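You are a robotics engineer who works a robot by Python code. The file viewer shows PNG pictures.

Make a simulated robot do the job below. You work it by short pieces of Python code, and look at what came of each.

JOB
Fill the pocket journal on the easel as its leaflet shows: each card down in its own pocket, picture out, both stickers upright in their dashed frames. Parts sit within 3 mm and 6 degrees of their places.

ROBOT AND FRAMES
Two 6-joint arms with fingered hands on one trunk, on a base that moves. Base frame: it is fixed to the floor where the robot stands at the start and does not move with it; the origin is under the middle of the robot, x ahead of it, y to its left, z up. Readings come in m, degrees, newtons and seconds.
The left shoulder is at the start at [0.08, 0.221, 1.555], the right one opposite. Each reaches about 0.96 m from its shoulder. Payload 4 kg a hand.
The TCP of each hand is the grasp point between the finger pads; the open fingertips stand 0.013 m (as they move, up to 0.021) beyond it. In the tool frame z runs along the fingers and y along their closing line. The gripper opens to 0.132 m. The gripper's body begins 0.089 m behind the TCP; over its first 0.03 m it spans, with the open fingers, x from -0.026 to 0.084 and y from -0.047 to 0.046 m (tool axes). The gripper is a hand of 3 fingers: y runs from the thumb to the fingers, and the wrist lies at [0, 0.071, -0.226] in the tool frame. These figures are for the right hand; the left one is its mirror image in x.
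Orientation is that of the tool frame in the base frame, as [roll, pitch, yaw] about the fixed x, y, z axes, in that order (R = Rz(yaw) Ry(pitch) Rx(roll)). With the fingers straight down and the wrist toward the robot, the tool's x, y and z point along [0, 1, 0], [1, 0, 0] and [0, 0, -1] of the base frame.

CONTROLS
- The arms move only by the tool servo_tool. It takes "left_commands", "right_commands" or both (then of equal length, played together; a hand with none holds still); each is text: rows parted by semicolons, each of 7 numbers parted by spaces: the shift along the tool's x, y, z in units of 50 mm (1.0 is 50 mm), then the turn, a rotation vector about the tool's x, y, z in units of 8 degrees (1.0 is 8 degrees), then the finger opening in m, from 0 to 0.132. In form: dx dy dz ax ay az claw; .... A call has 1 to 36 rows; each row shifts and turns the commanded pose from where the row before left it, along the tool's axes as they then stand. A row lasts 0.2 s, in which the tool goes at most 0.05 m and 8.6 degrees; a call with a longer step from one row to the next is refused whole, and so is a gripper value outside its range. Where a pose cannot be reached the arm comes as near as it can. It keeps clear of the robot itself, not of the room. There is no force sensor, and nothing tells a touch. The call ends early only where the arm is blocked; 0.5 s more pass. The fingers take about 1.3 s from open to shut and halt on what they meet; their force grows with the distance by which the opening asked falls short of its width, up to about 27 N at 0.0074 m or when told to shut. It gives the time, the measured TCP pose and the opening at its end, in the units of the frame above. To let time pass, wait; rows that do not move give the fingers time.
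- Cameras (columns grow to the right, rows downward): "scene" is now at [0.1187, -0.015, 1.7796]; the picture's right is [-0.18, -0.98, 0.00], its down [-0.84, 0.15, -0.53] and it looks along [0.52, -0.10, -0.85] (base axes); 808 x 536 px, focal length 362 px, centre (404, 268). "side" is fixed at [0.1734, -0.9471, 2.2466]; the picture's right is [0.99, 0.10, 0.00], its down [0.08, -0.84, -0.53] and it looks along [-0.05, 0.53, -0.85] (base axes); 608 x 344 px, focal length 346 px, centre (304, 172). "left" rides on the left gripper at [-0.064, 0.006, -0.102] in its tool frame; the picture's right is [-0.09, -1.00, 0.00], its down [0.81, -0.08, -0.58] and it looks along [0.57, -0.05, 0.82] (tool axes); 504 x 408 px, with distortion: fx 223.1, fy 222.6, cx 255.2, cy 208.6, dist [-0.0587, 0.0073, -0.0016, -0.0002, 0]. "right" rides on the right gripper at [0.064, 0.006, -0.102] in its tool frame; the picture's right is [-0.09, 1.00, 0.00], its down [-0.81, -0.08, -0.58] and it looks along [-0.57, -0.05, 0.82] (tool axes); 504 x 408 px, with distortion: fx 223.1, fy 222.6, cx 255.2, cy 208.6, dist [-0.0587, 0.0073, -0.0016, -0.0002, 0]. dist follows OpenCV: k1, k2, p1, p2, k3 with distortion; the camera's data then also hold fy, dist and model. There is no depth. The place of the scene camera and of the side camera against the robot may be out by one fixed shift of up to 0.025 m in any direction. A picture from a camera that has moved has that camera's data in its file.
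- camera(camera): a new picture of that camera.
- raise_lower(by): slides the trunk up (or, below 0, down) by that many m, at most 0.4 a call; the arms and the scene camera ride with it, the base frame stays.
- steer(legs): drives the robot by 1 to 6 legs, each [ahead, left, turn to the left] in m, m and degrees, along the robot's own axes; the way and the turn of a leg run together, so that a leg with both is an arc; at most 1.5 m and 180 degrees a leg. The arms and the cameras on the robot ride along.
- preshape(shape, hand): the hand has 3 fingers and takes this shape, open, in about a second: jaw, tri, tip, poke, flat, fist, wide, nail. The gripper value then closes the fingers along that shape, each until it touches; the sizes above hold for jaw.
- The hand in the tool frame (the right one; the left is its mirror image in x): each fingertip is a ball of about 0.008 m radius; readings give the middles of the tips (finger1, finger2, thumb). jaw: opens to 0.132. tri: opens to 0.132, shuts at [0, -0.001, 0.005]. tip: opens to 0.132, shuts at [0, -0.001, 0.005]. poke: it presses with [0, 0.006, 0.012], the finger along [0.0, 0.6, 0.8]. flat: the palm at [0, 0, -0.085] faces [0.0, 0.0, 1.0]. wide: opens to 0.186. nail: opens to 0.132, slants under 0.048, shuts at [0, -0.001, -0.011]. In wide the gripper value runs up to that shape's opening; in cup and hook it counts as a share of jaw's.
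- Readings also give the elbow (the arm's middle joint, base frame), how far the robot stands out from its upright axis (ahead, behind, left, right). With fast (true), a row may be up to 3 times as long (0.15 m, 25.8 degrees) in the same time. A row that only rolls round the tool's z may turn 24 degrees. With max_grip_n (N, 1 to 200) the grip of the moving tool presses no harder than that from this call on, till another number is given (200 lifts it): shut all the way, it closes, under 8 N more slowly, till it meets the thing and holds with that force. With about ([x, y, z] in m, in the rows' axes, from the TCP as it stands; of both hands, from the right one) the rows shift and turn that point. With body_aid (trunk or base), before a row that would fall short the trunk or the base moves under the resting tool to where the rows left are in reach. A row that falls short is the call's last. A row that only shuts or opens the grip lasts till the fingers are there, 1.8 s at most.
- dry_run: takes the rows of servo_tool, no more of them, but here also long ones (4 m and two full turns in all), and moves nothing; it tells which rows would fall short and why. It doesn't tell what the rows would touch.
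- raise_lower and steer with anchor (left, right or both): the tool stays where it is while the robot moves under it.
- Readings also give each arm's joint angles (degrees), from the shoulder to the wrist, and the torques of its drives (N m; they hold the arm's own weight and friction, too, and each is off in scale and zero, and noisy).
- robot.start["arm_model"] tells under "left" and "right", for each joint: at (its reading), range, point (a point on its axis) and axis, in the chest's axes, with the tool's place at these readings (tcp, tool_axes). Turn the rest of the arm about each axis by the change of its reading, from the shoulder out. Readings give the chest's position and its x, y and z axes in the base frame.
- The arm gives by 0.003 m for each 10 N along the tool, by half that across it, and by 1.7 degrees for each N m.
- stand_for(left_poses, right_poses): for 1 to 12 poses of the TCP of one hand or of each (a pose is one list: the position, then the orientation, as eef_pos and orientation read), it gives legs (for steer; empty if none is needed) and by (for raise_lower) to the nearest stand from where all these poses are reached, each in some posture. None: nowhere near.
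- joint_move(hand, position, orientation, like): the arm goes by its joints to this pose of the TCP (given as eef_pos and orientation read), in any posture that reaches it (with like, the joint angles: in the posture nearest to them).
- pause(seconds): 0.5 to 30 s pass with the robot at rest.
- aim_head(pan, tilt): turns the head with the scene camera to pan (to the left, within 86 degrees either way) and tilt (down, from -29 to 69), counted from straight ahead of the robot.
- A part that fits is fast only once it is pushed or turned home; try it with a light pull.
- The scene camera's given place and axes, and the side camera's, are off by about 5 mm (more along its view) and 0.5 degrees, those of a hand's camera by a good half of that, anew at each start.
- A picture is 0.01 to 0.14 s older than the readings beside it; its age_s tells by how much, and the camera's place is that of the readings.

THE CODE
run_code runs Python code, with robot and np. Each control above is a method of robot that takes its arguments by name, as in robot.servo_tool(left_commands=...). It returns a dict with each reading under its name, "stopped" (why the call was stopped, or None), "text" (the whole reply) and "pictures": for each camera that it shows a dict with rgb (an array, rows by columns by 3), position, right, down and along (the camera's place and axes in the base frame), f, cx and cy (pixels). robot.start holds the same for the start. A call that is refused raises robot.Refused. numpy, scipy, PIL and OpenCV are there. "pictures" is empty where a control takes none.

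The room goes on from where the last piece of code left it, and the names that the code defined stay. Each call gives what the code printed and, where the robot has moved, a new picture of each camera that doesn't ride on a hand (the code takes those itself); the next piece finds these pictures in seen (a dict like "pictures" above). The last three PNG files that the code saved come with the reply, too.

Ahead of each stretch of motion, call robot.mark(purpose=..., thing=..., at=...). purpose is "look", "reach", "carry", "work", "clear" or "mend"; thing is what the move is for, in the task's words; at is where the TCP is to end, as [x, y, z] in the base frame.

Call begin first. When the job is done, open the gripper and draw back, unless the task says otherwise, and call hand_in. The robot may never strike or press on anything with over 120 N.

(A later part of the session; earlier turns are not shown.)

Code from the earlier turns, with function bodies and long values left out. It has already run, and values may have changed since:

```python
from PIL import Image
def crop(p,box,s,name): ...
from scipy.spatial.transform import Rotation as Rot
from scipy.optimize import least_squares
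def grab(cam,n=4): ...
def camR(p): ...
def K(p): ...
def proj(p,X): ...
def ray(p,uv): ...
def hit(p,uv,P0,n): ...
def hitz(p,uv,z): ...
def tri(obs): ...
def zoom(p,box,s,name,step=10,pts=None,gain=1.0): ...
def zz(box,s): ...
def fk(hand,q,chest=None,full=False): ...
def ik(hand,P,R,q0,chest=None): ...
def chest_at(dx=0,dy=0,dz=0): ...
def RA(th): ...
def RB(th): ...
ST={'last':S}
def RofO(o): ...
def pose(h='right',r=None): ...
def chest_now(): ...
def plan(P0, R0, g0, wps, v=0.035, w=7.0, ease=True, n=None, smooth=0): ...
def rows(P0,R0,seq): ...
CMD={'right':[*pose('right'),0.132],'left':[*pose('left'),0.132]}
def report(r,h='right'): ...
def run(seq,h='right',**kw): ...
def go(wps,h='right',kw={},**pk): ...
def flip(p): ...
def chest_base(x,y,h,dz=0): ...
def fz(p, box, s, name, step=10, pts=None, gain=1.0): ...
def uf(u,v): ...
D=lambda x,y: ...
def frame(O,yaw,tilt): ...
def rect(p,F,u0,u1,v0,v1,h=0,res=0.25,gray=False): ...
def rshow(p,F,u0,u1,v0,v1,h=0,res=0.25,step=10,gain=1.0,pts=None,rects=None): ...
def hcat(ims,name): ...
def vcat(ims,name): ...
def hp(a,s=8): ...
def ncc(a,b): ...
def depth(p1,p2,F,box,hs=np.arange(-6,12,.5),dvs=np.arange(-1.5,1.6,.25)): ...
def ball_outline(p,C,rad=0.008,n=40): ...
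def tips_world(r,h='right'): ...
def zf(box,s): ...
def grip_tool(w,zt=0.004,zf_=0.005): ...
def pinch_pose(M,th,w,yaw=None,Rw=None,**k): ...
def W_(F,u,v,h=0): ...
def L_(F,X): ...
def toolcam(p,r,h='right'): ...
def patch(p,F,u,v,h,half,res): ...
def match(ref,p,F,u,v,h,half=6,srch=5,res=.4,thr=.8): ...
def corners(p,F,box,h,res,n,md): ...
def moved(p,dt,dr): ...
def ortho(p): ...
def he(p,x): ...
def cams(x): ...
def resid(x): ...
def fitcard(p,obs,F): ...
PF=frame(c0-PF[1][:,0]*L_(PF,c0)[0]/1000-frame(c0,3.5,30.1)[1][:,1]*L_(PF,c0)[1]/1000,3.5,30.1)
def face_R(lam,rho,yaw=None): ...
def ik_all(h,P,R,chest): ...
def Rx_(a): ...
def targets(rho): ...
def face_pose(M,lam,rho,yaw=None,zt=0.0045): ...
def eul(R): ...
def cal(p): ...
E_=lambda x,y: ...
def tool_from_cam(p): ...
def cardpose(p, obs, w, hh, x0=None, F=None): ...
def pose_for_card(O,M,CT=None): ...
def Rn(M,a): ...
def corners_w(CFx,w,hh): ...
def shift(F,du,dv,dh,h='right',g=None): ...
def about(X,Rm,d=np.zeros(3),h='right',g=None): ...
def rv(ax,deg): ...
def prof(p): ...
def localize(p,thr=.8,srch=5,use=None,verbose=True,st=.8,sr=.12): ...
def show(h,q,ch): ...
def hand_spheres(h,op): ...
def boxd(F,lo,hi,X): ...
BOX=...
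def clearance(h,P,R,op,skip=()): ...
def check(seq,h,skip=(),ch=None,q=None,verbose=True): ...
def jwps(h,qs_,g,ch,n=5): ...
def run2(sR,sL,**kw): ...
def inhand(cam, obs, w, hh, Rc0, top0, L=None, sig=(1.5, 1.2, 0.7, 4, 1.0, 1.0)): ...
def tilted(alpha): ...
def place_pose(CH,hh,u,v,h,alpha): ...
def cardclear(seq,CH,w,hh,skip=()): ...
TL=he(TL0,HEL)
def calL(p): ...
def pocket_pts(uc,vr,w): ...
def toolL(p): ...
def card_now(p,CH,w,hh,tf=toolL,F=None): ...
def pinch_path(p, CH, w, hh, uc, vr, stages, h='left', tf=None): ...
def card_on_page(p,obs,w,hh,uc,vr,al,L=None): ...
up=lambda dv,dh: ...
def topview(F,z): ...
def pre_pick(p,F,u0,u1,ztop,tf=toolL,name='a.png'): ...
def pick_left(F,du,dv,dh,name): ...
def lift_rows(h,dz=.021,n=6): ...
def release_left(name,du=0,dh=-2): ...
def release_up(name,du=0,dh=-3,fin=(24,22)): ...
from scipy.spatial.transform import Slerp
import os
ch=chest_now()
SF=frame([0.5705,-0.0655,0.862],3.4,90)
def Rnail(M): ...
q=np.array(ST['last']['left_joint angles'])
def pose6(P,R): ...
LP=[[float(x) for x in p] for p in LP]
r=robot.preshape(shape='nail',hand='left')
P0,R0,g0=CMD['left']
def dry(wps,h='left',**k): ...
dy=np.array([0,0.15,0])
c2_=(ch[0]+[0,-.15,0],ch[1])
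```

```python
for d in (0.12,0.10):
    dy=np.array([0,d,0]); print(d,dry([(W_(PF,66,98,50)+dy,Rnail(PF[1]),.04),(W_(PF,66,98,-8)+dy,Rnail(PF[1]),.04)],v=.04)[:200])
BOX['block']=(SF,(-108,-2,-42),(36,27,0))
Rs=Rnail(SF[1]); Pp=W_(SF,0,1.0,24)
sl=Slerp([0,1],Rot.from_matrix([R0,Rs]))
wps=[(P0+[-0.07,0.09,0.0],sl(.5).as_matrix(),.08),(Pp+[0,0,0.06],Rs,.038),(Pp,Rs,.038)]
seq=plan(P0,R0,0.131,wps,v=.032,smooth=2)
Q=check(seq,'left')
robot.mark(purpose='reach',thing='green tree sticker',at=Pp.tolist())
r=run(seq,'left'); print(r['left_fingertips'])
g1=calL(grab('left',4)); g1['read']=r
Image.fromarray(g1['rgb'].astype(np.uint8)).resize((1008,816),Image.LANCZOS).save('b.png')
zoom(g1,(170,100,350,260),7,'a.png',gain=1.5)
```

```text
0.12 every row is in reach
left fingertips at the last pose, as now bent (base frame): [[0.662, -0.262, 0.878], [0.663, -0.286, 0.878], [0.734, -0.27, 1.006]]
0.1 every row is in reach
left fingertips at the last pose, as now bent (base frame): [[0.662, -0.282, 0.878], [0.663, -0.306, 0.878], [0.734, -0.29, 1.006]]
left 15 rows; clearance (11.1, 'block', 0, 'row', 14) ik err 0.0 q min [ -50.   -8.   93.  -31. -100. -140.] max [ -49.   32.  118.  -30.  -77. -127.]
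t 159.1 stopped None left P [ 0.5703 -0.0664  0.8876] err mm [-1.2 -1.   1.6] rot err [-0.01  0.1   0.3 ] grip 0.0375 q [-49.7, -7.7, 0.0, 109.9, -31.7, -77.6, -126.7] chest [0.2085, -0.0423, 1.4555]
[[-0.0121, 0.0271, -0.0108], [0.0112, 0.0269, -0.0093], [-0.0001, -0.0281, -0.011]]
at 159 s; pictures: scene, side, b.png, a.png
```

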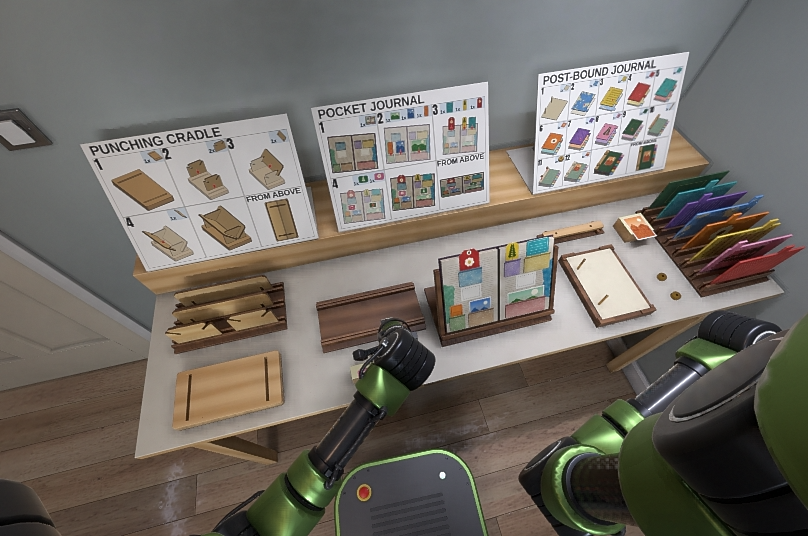

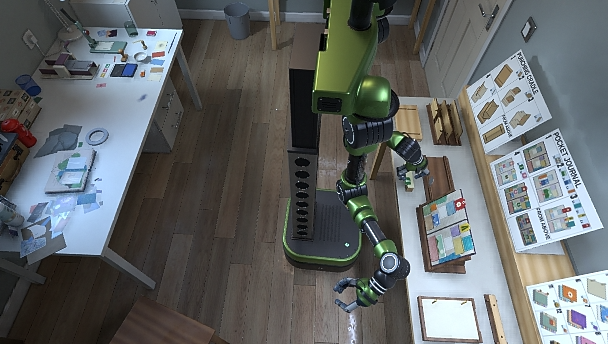

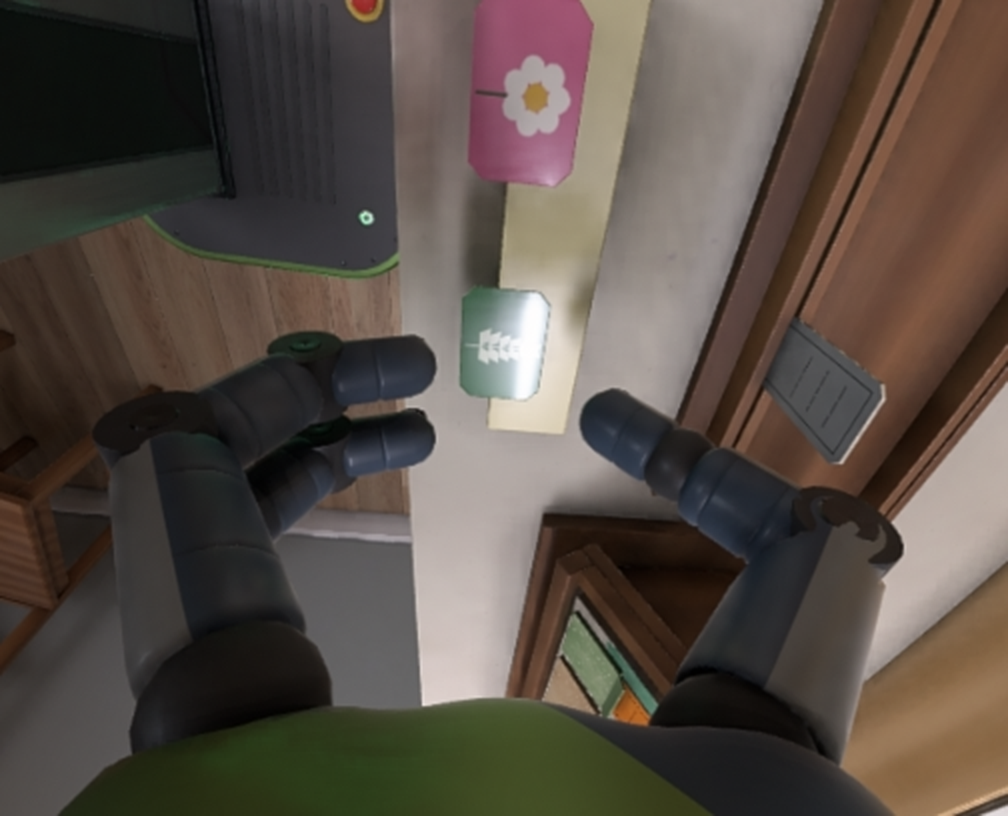

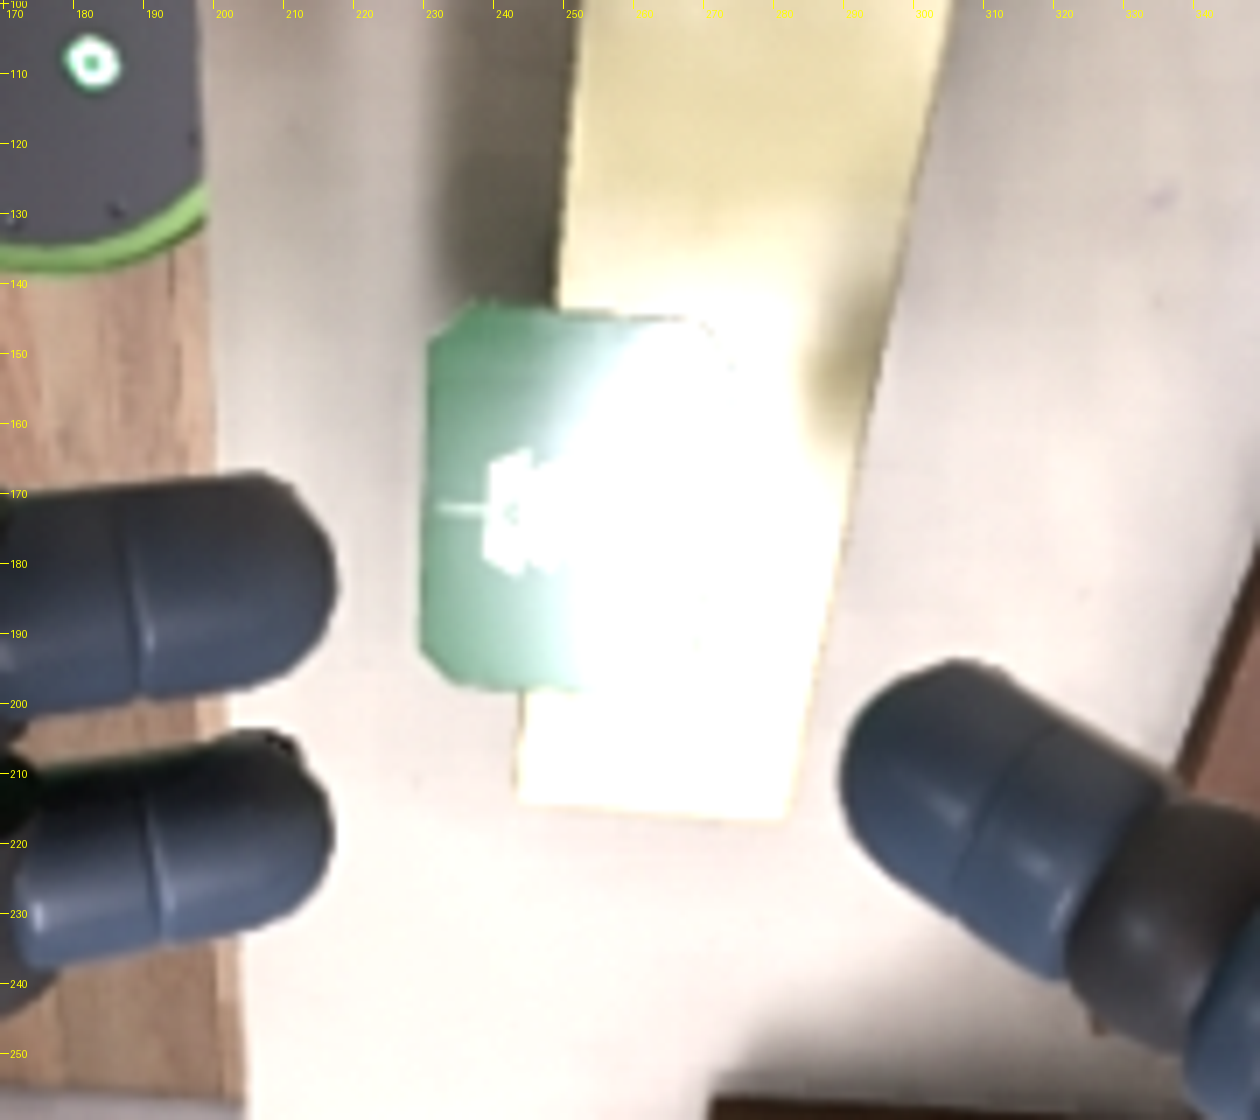

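```python
g1=calL(grab('left',10)); g1['read']=r
def gz(p,box,s,gam=.55,pts=None):
    pp=dict(p); pp['rgb']=(255*(np.clip(p['rgb'].astype(float),0,255)/255)**gam)
    zoom(pp,box,s,'t.png',step=5,pts=pts); im=Image.open('t.png').copy(); os.remove('t.png'); return im
hcat([gz(g1,(185,160,225,240),12),gz(g1,(283,180,343,240),12)],'a.png')
hcat([rshow(g1,SF,-100,45,-25,35,h=0,res=.12,pts=[(-20,14),(20,14),(-20,-14),(20,-14)])],'b.png')
Pt,Rt=toolL(g1); print(L_(SF,Pt).round(1), np.degrees(Rot.from_matrix(Rs.T@Rt).as_rotvec()).round(2))
for t in r['left_fingertips']: print(proj(TL,np.array(t)))
```

```text
[ 2.   1.  23.7] [-0.13  0.06 -0.19]
[[202.3438 182.2991]]
[[204.9898 217.4556]]
[[305.7779 210.4216]]
at 159 s; pictures: a.png, b.png
```

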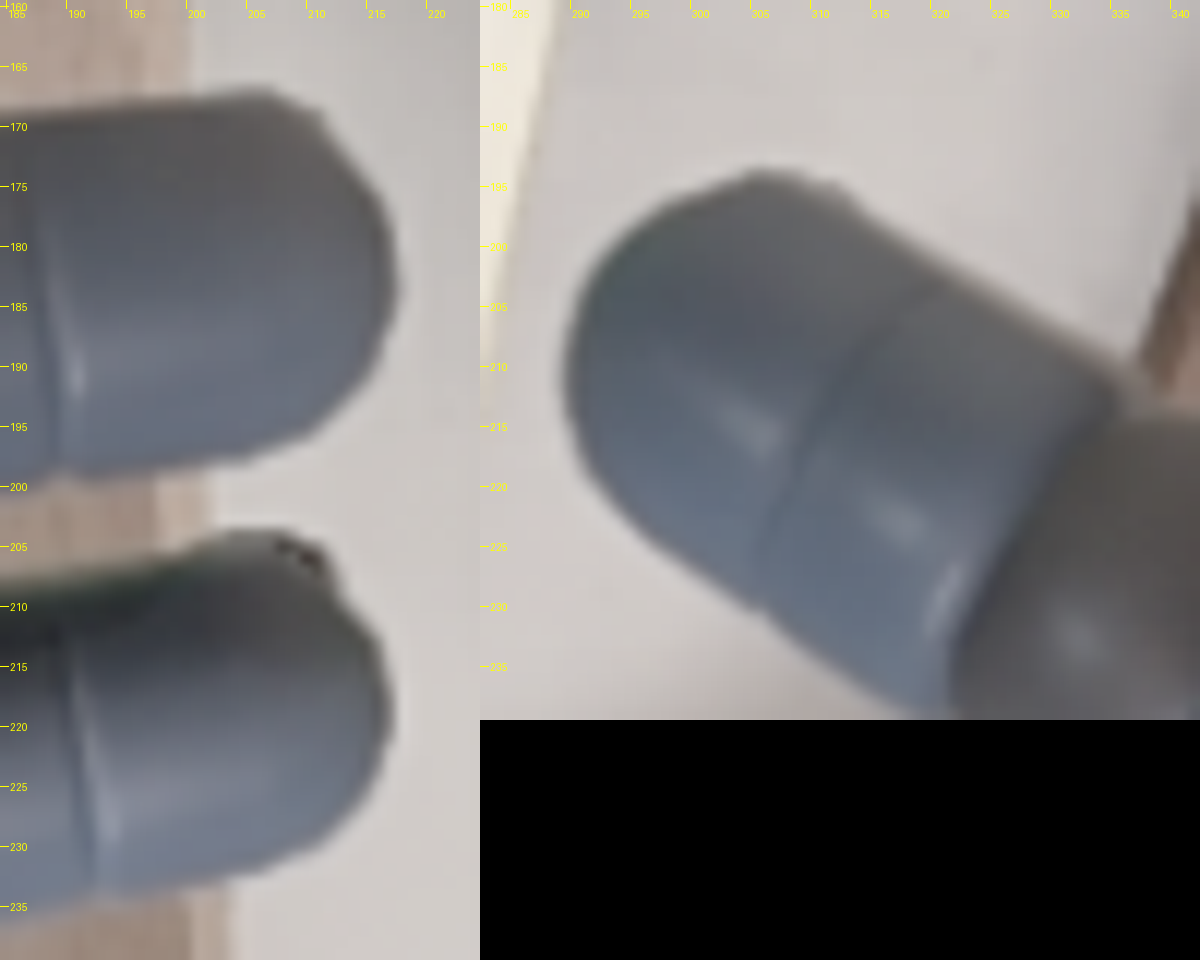

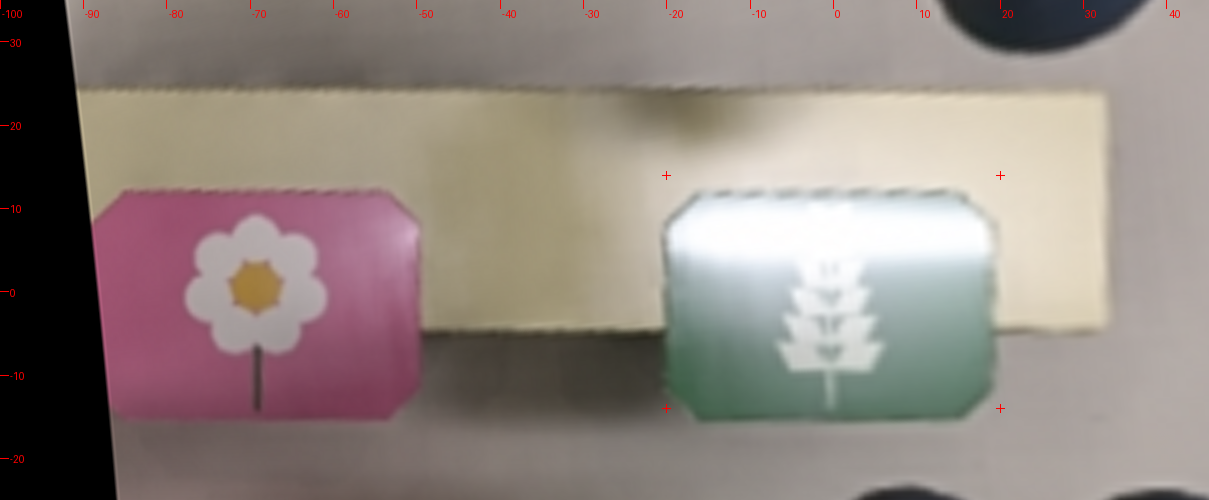

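```python
Pg,Rg,_=shift(SF,-1.4,-2.3,-28.4,'left')
robot.mark(purpose='reach',thing='green tree sticker',at=Pg.tolist())
P0,R0,g0=CMD['left']
seq=plan(P0,R0,g0,[(Pg+[0,0,.010],Rg,0.029),(Pg,Rg,0.029)],v=0.008)
print(len(seq))
r=run(seq,'left'); print(r['left_fingertips'],r['left_joint torques'],g1['read']['left_joint torques'])
g2=calL(grab('left',10)); g2['read']=r
Pt,Rt=toolL(g2); print(L_(SF,Pt).round(1), np.degrees(Rot.from_matrix(Rs.T@Rt).as_rotvec()).round(2))
hcat([gz(g2,(180,140,340,260),8,gam=.7)],'a.png')
hcat([rshow(g2,SF,-100,45,-25,35,h=-1.9,res=.12,pts=[(-20,14),(20,14),(-20,-14),(20,-14)])],'b.png')
```

```text
5
t 160.7 stopped None left P [ 0.5685 -0.0659  0.8594] err mm [-0.6 -1.7  1.8] rot err [-0.01  0.1   0.3 ] grip 0.0291 q [-49.9, -8.4, 0.0, 105.7, -32.5, -73.5, -123.8] chest [0.2084, -0.0422, 1.4555]
[[-0.0121, 0.0217, -0.0106], [0.0121, 0.0231, -0.0113], [-0.0001, -0.0224, -0.0135]] [-3.48, 5.06, -0.61, 7.02, -0.05, 0.47, 0.2] [-3.22, 4.69, -0.63, 7.75, -0.21, 0.5, 0.13]
[ 0.1 -0.7 -5. ] [ 0.    0.06 -0.31]
at 161 s; pictures: scene, side, a.png, b.png
```

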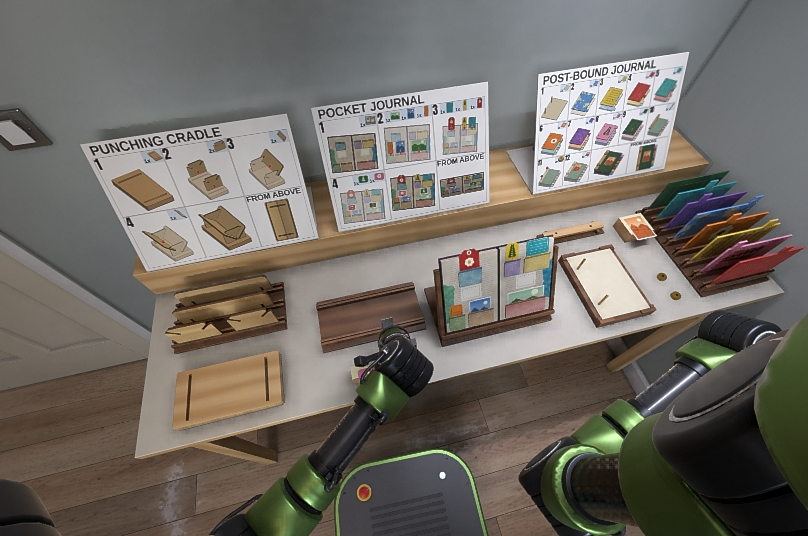

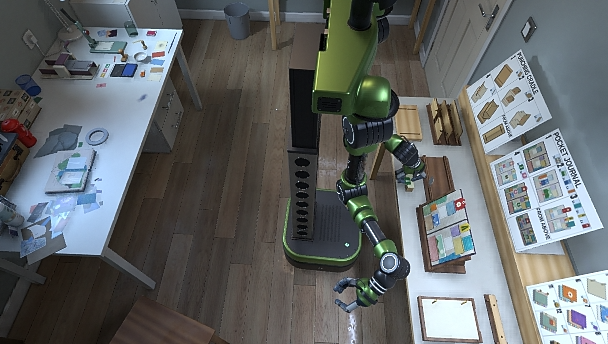

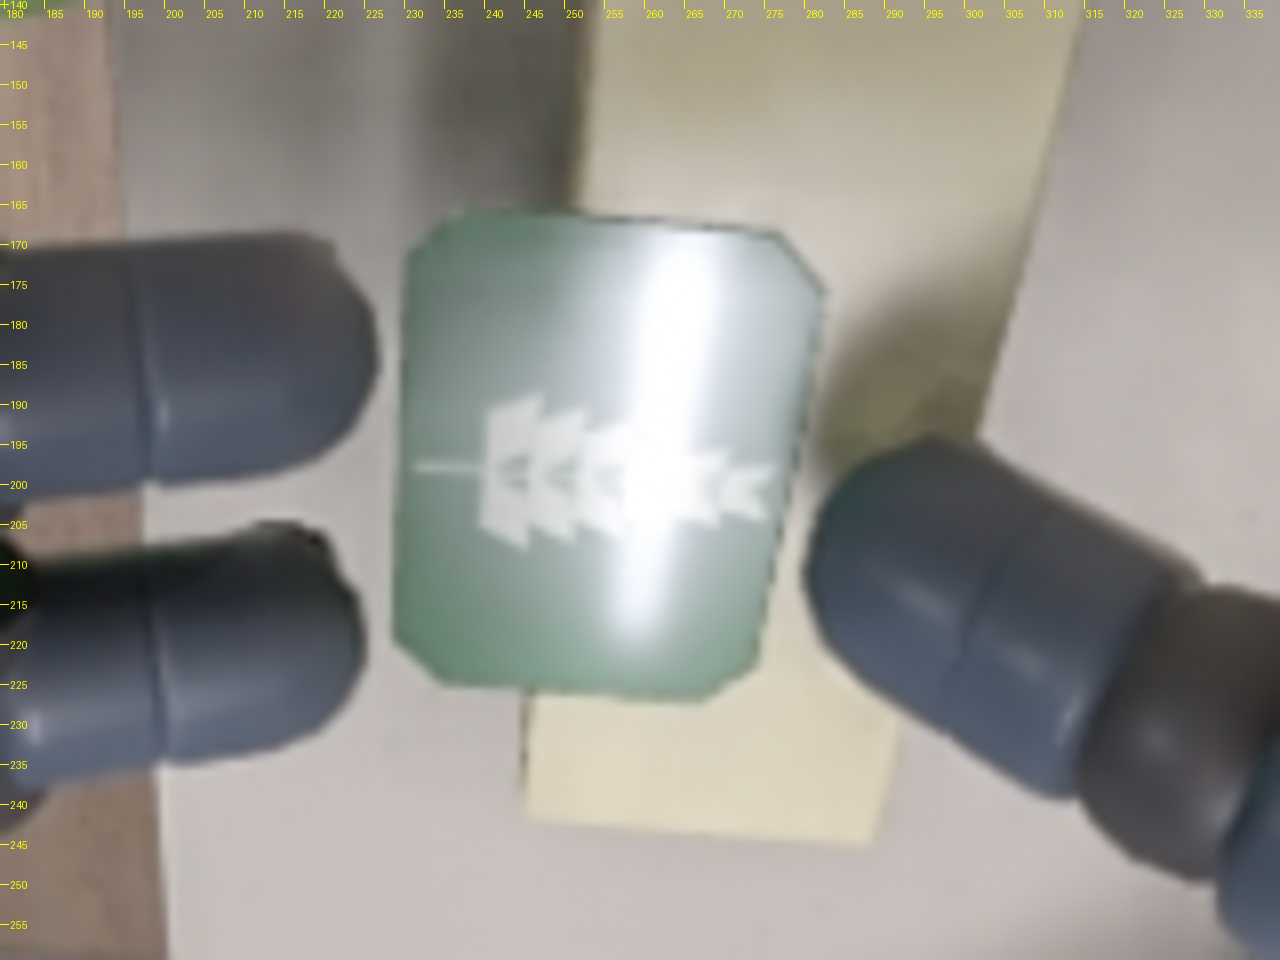

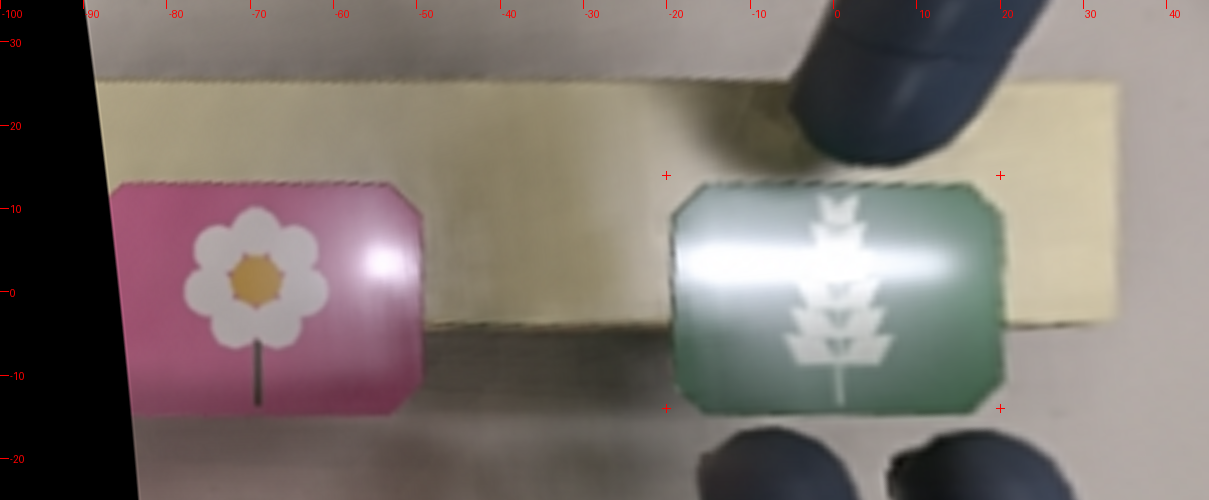

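```python
P0,R0,g0=CMD['left']
r=run([(P0,R0,0.0)],'left',max_grip_n=5); print(r['left_fingertips'])
g3=calL(grab('left',10)); g3['read']=r
hcat([gz(g3,(180,140,340,260),8,gam=.7)],'a.png')
hcat([rshow(g3,SF,-100,45,-25,35,h=-1.9,res=.12,pts=[(-20,14),(20,14),(-20,-14),(20,-14)])],'b.png')
```

```text
t 163.2 stopped None left P [ 0.5684 -0.0655  0.8568] err mm [-0.7 -1.3 -0.8] rot err [-0.01  0.1   0.3 ] grip 0.0002 q [-49.9, -8.4, 0.0, 105.6, -32.4, -73.4, -123.8] chest [0.2084, -0.0423, 1.4555]
[[-0.0118, 0.0025, -0.0111], [0.0122, 0.0031, -0.0113], [0.0005, -0.0073, -0.0129]]
at 163 s; pictures: scene, side, a.png, b.png
```

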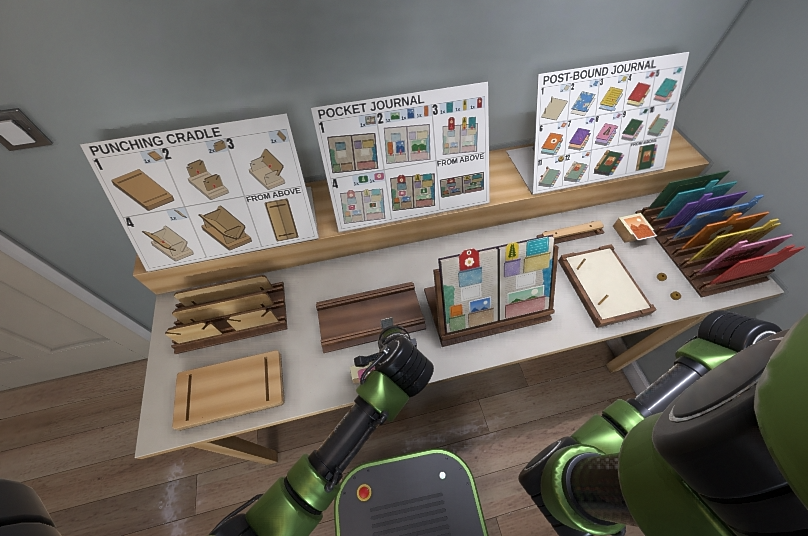

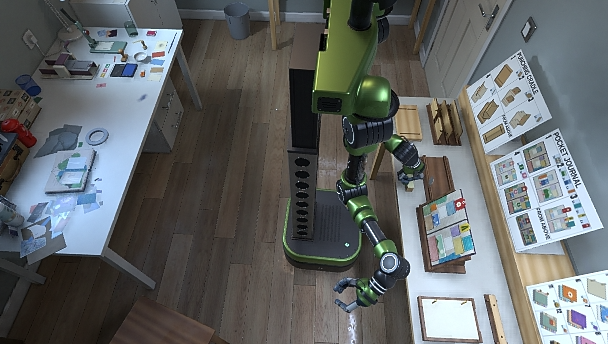

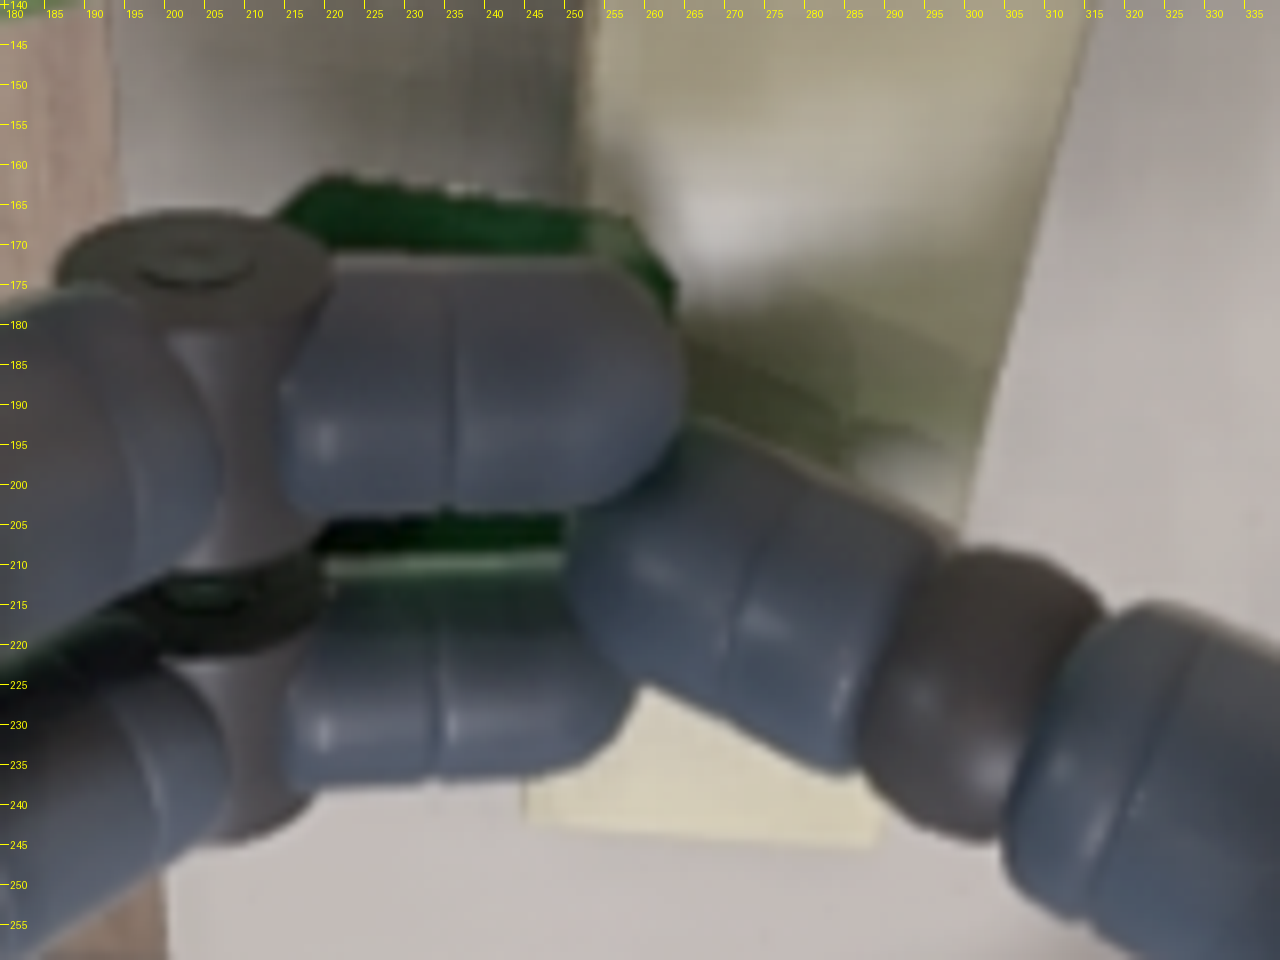

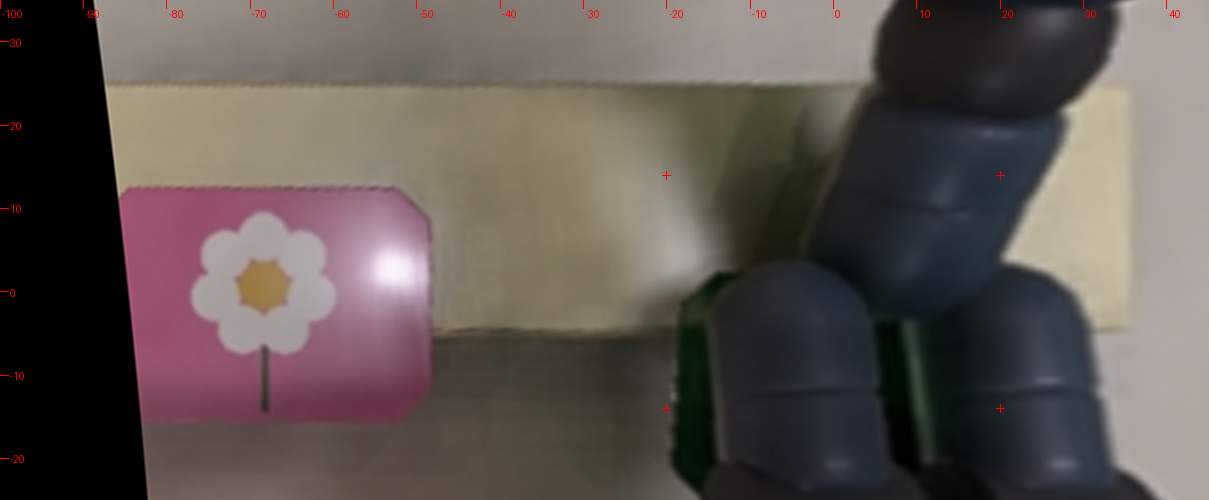

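```python
g3=calL(grab('left',16)); g3['read']=r
vcat([gz(g3,(205,152,275,187),16,gam=.5),gz(g2,(222,155,292,190),16,gam=.8)],'a.png')
hcat([gz(g3,(190,190,290,250),12,gam=.4)],'b.png')
sc=grab('scene',6); sd=grab('side',6)
hcat([gz(sc,(340,320,440,400),6,gam=.8),gz(sd,(385,150,440,205),9,gam=.8)],'c.png')
```

```text
at 163 s; pictures: a.png, b.png, c.png
```

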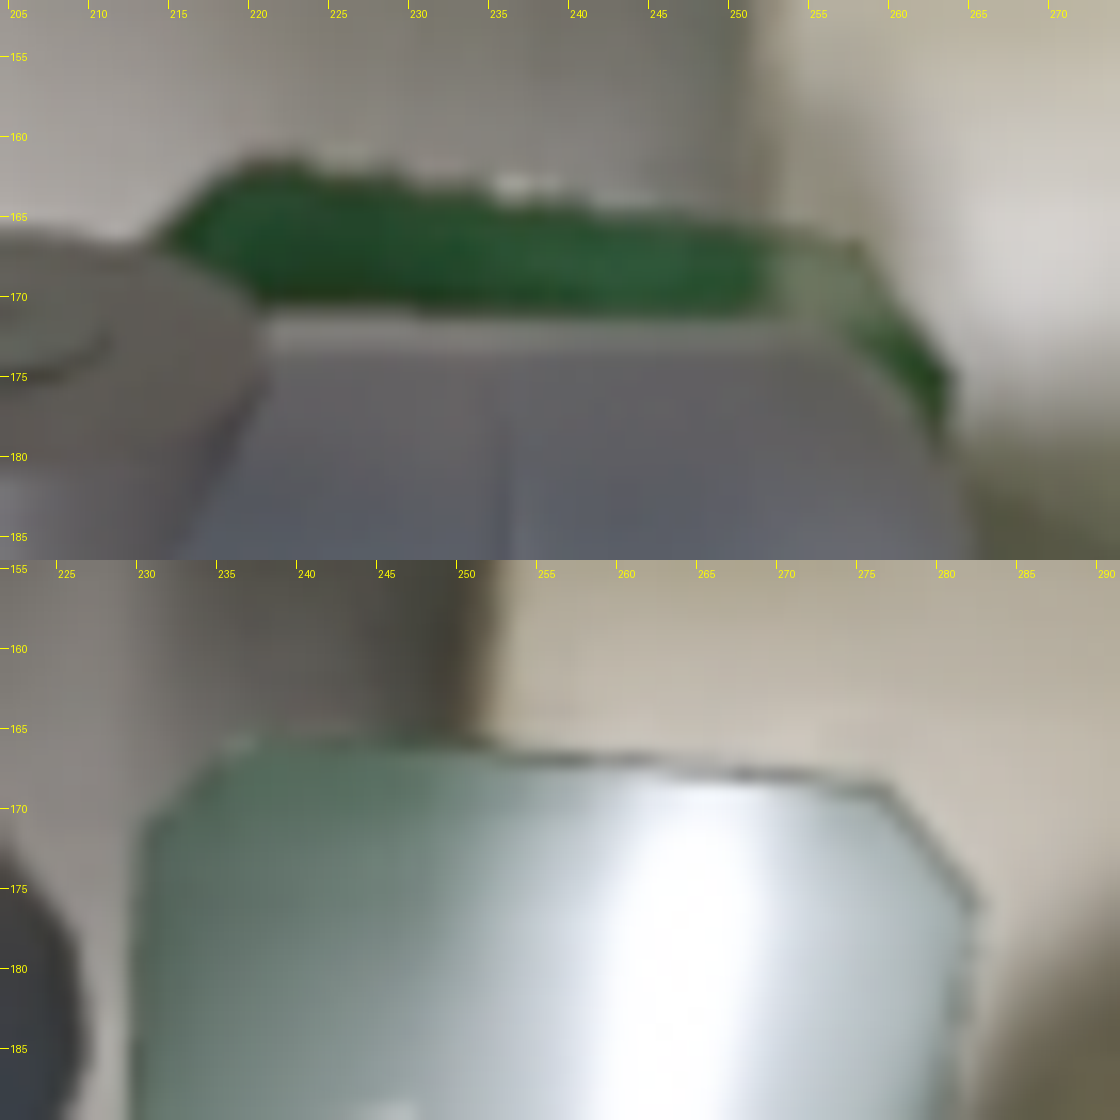

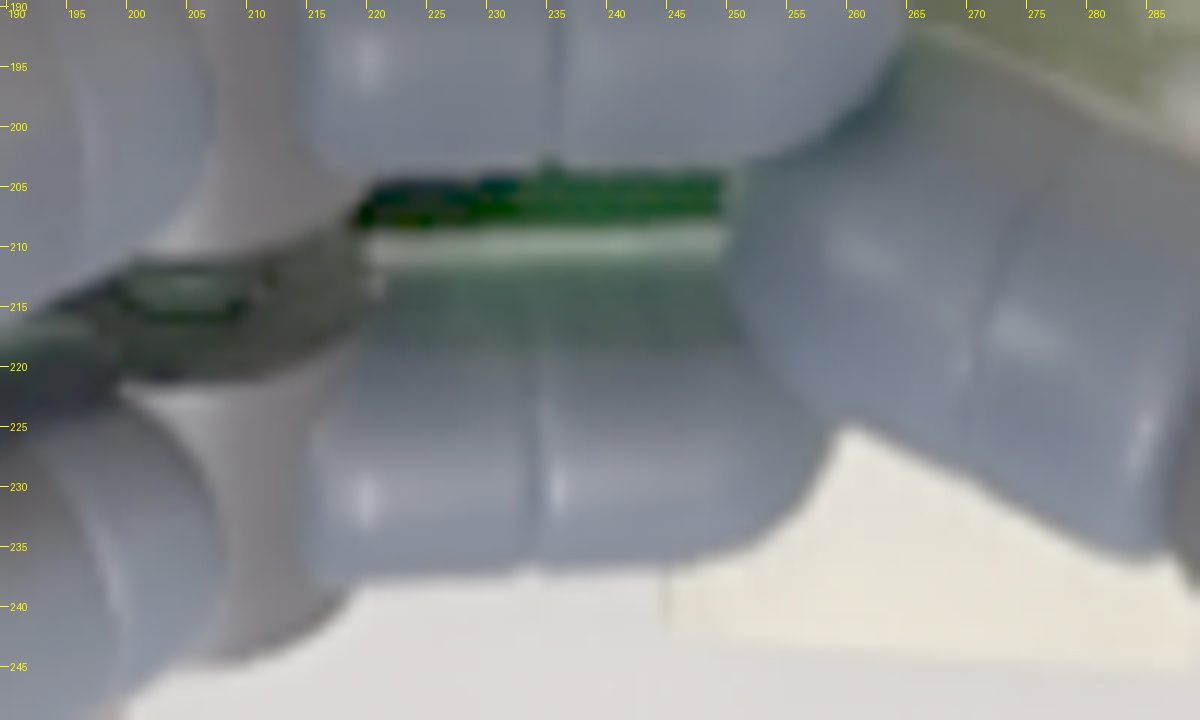

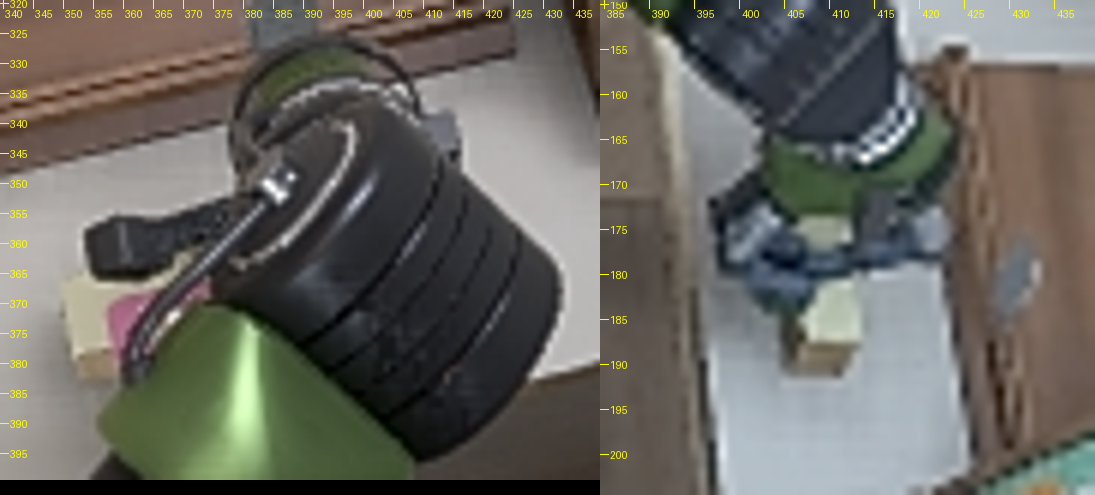

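```python
CF=3.7
SC={'BLs':(-20,-14+CF),'BLb':(-20+CF,-14),'BRb':(20-CF,-14),'BRs':(20,-14+CF),'TRs':(20,14-CF),'TRt':(20-CF,14),'TLt':(-20+CF,14),'TLs':(-20,14-CF)}
M0=np.array([[1,0,0],[0,-1,0],[0,0,-1.]]).T   # sticker axes in the tool
print((Rs.T@SF[1]).round(2))
def stk_fit(obs,x0=(0,0,-2,0,0,0),sig=(9,9,9,40,40,40),cam=None,M=M0,pr=True):
    cam=cam or TL; Lp=np.array([[*SC[k],0] for k in obs]); uv=np.array(list(obs.values())); x0=np.array(x0,float)
    def mk(y): return y[:3]/1000, Rot.from_rotvec(np.radians(y[3:])).as_matrix()@M
    def f(y):
        o,Rc=mk(y); return np.r_[(proj(cam,o+Lp@Rc.T/1000)-uv).ravel()/.35,(y-x0)/np.array(sig)]
    s=least_squares(f,x0); sd=np.sqrt(np.diag(np.linalg.inv(s.jac.T@s.jac)))
    if pr: print('pose',s.x.round(2),'sd',sd.round(1),'res',(s.fun[:2*len(uv)]*.35).round(1))
    return mk(s.x)
o2_={'BLb':(230.4,171.0),'BLs':(236.6,165.4),'TLs':(276.6,168.6),'TLt':(282.8,175.9),'BRb':(228.4,219.0),'BRs':(234.5,225.0),'TRs':(267.5,227.2),'TRt':(274.3,222.5)}
a=stk_fit(o2_); a=stk_fit(o2_,sig=(9,9,9,.3,.3,9))
o3_={'BLs':(220.0,161.0),'TLs':(258.0,166.6),'TLt':(264.3,175.0)}
b=stk_fit(o3_,x0=(0.3,11,0,0,0,0),sig=(1.5,9,9,40,.5,4))
for k,v in SC.items(): print(k,((b[0]+b[1]@np.array([*v,0])/1000)*1000).round(1))
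# block front edge in the tool
for uv in[(252.3,160),(245.2,240),(314.8,140),(288.6,245)]:
    print(uv,(hit(TL,uv,np.array([0,0,a[0][2]+.0005]),np.array([0,0,1.]))*1000).round(1))
print(Image.fromarray(g3['rgb']).size)
```

```text
[[ 1.  0.  0.]
 [-0. -1. -0.]
 [ 0. -0. -1.]]
pose [ 0.88  0.21 -2.14  0.47 -1.   -0.2 ] sd [0.3 0.1 0.6 0.7 0.6 0.2] res [-0.6  0.1  0.5 -0.1  0.1  0.1 -0.2 -0.2  0.2  0.4 -0.  -0.5 -0.  -0.2 -0.1  0.4]
pose [ 1.2   0.18 -1.59  0.07 -0.19 -0.12] sd [0.3 0.1 0.4 0.3 0.3 0.2] res [-0.4  0.1  0.7 -0.2  0.  -0.  -0.3 -0.4  0.3  0.6 -0.  -0.3 -0.1 -0.1 -0.2  0.4]
pose [ 0.34  9.22 -1.86 14.38  0.04 -1.92] sd [0.8 0.6 1.9 3.8 0.5 1.9] res [-0.  -0.1 -0.1  0.4  0.1 -0.3]
BLs [-19.3  19.9   0.8]
BLb [-15.5  23.3   1.7]
BRb [17.1 22.2  1.5]
BRs [20.7 18.5  0.6]
TRs [20.  -1.4 -4.5]
TRt [16.2 -4.9 -5.4]
TLt [-16.4  -3.8  -5.3]
TLs [-20.   -0.1  -4.3]
(252.3, 160) [-22.1   3.   -1.1]
(245.2, 240) [33.9  2.9 -1.1]
(314.8, 140) [-35.5 -26.6  -1.1]
(288.6, 245) [ 35.7 -26.3  -1.1]
(504, 408)
at 163 s; pictures: none, as the robot has not moved
```

```python
Pg,Rg,_=shift(SF,0,3.0,0,'left')
robot.mark(purpose='mend',thing='green tree sticker',at=Pg.tolist())
r=run(plan(*CMD['left'],[(Pg,Rg,0.)],n=3),'left'); print(r['left_fingertips'])
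g4=calL(grab('left',10)); g4['read']=r
vcat([gz(g3,(195,150,320,215),9,gam=.55),gz(g4,(195,150,320,215),9,gam=.55)],'a.png')
```

```text
t 164.2 stopped None left P [ 0.5708 -0.0653  0.8568] err mm [-1.3 -1.3 -0.8] rot err [-0.01  0.1   0.2 ] grip 0.0002 q [-49.6, -8.2, 0.0, 105.4, -32.3, -73.2, -124.1] chest [0.2083, -0.0423, 1.4555]
[[-0.0118, 0.0025, -0.0111], [0.0122, 0.0031, -0.0113], [0.0002, -0.0062, -0.0132]]
at 164 s; pictures: scene, side, a.png
```

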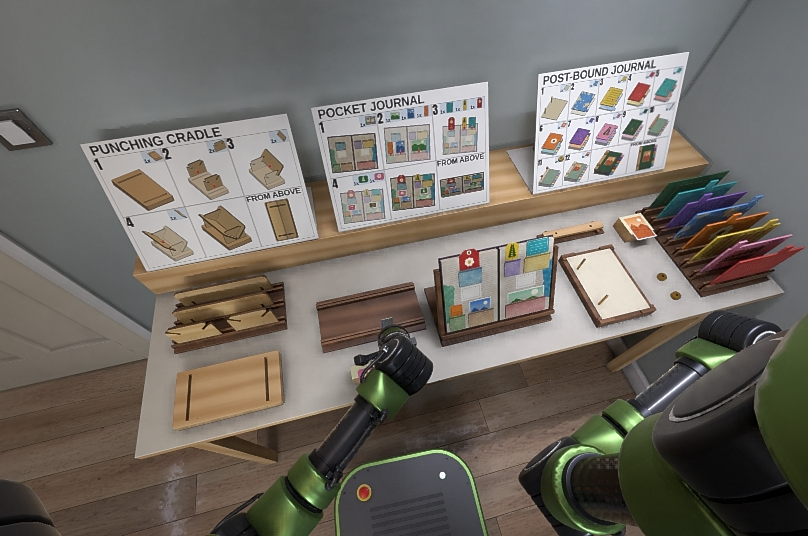

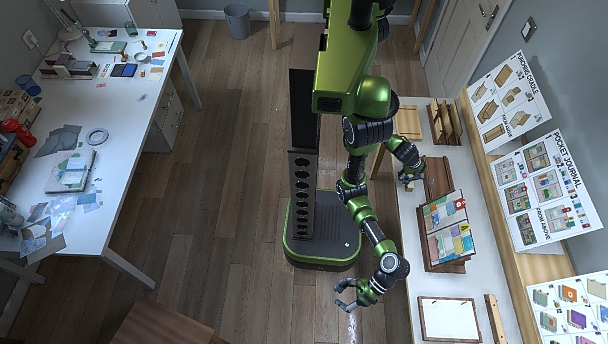

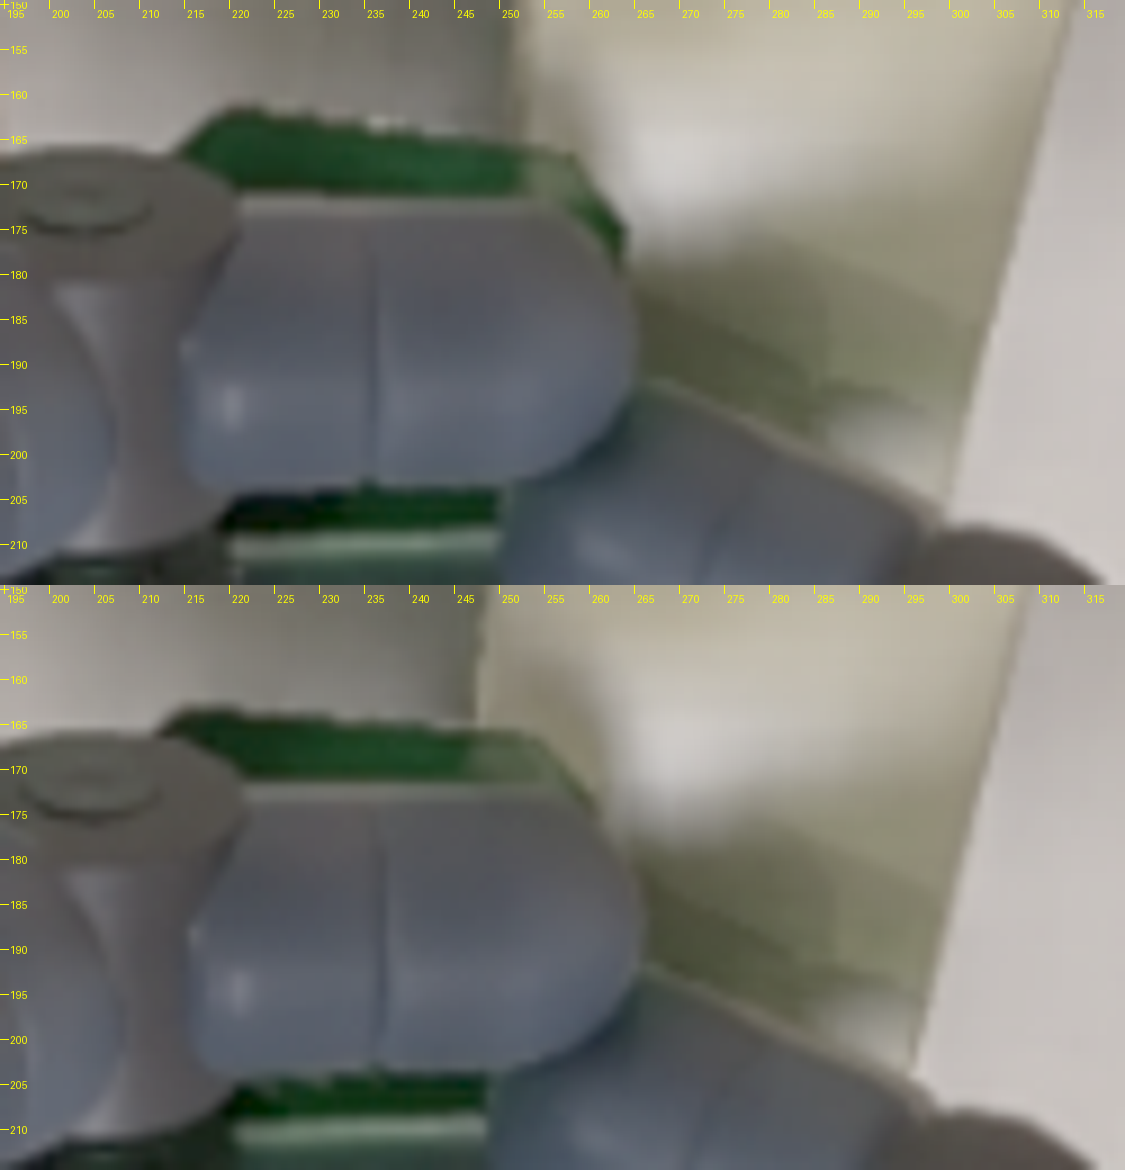

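```python
qR=np.array(ST['last']['right_joint angles']); ch=chest_now(); print(CMD['right'][0],CMD['right'][1].round(2))
def Rpush(psi,phi,roll=0):
    U,V,N=SF[1].T; a,b=np.radians([psi,phi]); z=(V*np.cos(a)-U*np.sin(a))*np.cos(b)-N*np.sin(b); y=U*np.cos(a)+V*np.sin(a)
    return np.array([np.cross(y,z),y,z]).T@Rot.from_euler('z',roll,degrees=True).as_matrix()
def thumb_pose(X,R,op): return X-R@np.array([0,-(op/2+.009),.004])
for psi,phi,roll in[(15,10,0),(25,10,0),(35,10,0),(25,15,0),(25,10,-25),(25,10,25)]:
    R=Rpush(psi,phi,roll); P=thumb_pose(W_(SF,0.5,-30,-5),R,.06)
    sols=[]
    for s5,s6,s7 in[(0,-50,-160),(0,-50,160),(-140,50,-40),(140,50,40),(-60,-50,-100),(60,-50,100),(90,30,0),(-90,-30,0),(90,-30,0),(-90,30,0),(0,30,90),(0,30,-90)]:
        qq,e=ik('right',P,R,[0,-20,0,110,s5,s6,s7],ch)
        if e<.5 and not any(np.abs(qq-s).max()<2 for s in sols): sols.append(qq)
    print(psi,phi,roll,P.round(3),[s.round() for s in sols],[fk('right',s,ch,True)[2][[3,5]].round(2) for s in sols[:1]])
```

```text
[ 0.2652 -0.6413  0.9968] [[-0.71  0.02 -0.7 ]
 [ 0.04  1.   -0.01]
 [ 0.7  -0.04 -0.71]]
15 10 0 [ 0.549 -0.106  0.858] [array([-14., -34.,   0.,  89., -67.,  49., 146.]), array([-14., -34.,   0.,  89., 113., -49., -34.])] [array([[ 0.11, -0.31,  1.12],
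       [ 0.36, -0.24,  0.9 ]])]
25 10 0 [ 0.556 -0.104  0.858] [array([  5., -31.,   0.,  88., -88.,  72., 155.]), array([  5., -31.,   0.,  88.,  92., -72., -25.])] [array([[ 0.13, -0.25,  1.11],
       [ 0.39, -0.27,  0.9 ]])]
35 10 0 [ 0.562 -0.101  0.858] [array([ 12., -25.,   0.,  85., -97.,  87., 157.]), array([ 12., -25.,   0.,  85.,  83., -87., -23.])] [array([[ 0.16, -0.24,  1.1 ],
       [ 0.43, -0.29,  0.9 ]])]
25 15 0 [ 0.556 -0.104  0.858] [array([  4., -32.,   0.,  93., -92.,  70., 163.]), array([  4., -32.,   0.,  92.,  88., -70., -17.])] [array([[ 0.12, -0.25,  1.12],
       [ 0.4 , -0.27,  0.92]])]
25 10 -25 [ 0.556 -0.099  0.874] [array([  -2.,  -34.,    0.,   99., -104.,   59.,  150.]), array([ -2., -34.,   0.,  99.,  76., -59., -30.])] [array([[ 0.1 , -0.27,  1.12],
       [ 0.4 , -0.26,  0.94]])]
25 10 25 [ 0.551 -0.102  0.841] [array([  3., -27.,   0.,  76., -69.,  78., 161.]), array([  3., -27.,   0.,  76., 111., -78., -19.])] [array([[ 0.15, -0.26,  1.1 ],
       [ 0.38, -0.27,  0.85]])]
at 164 s; pictures: none, as the robot has not moved
```

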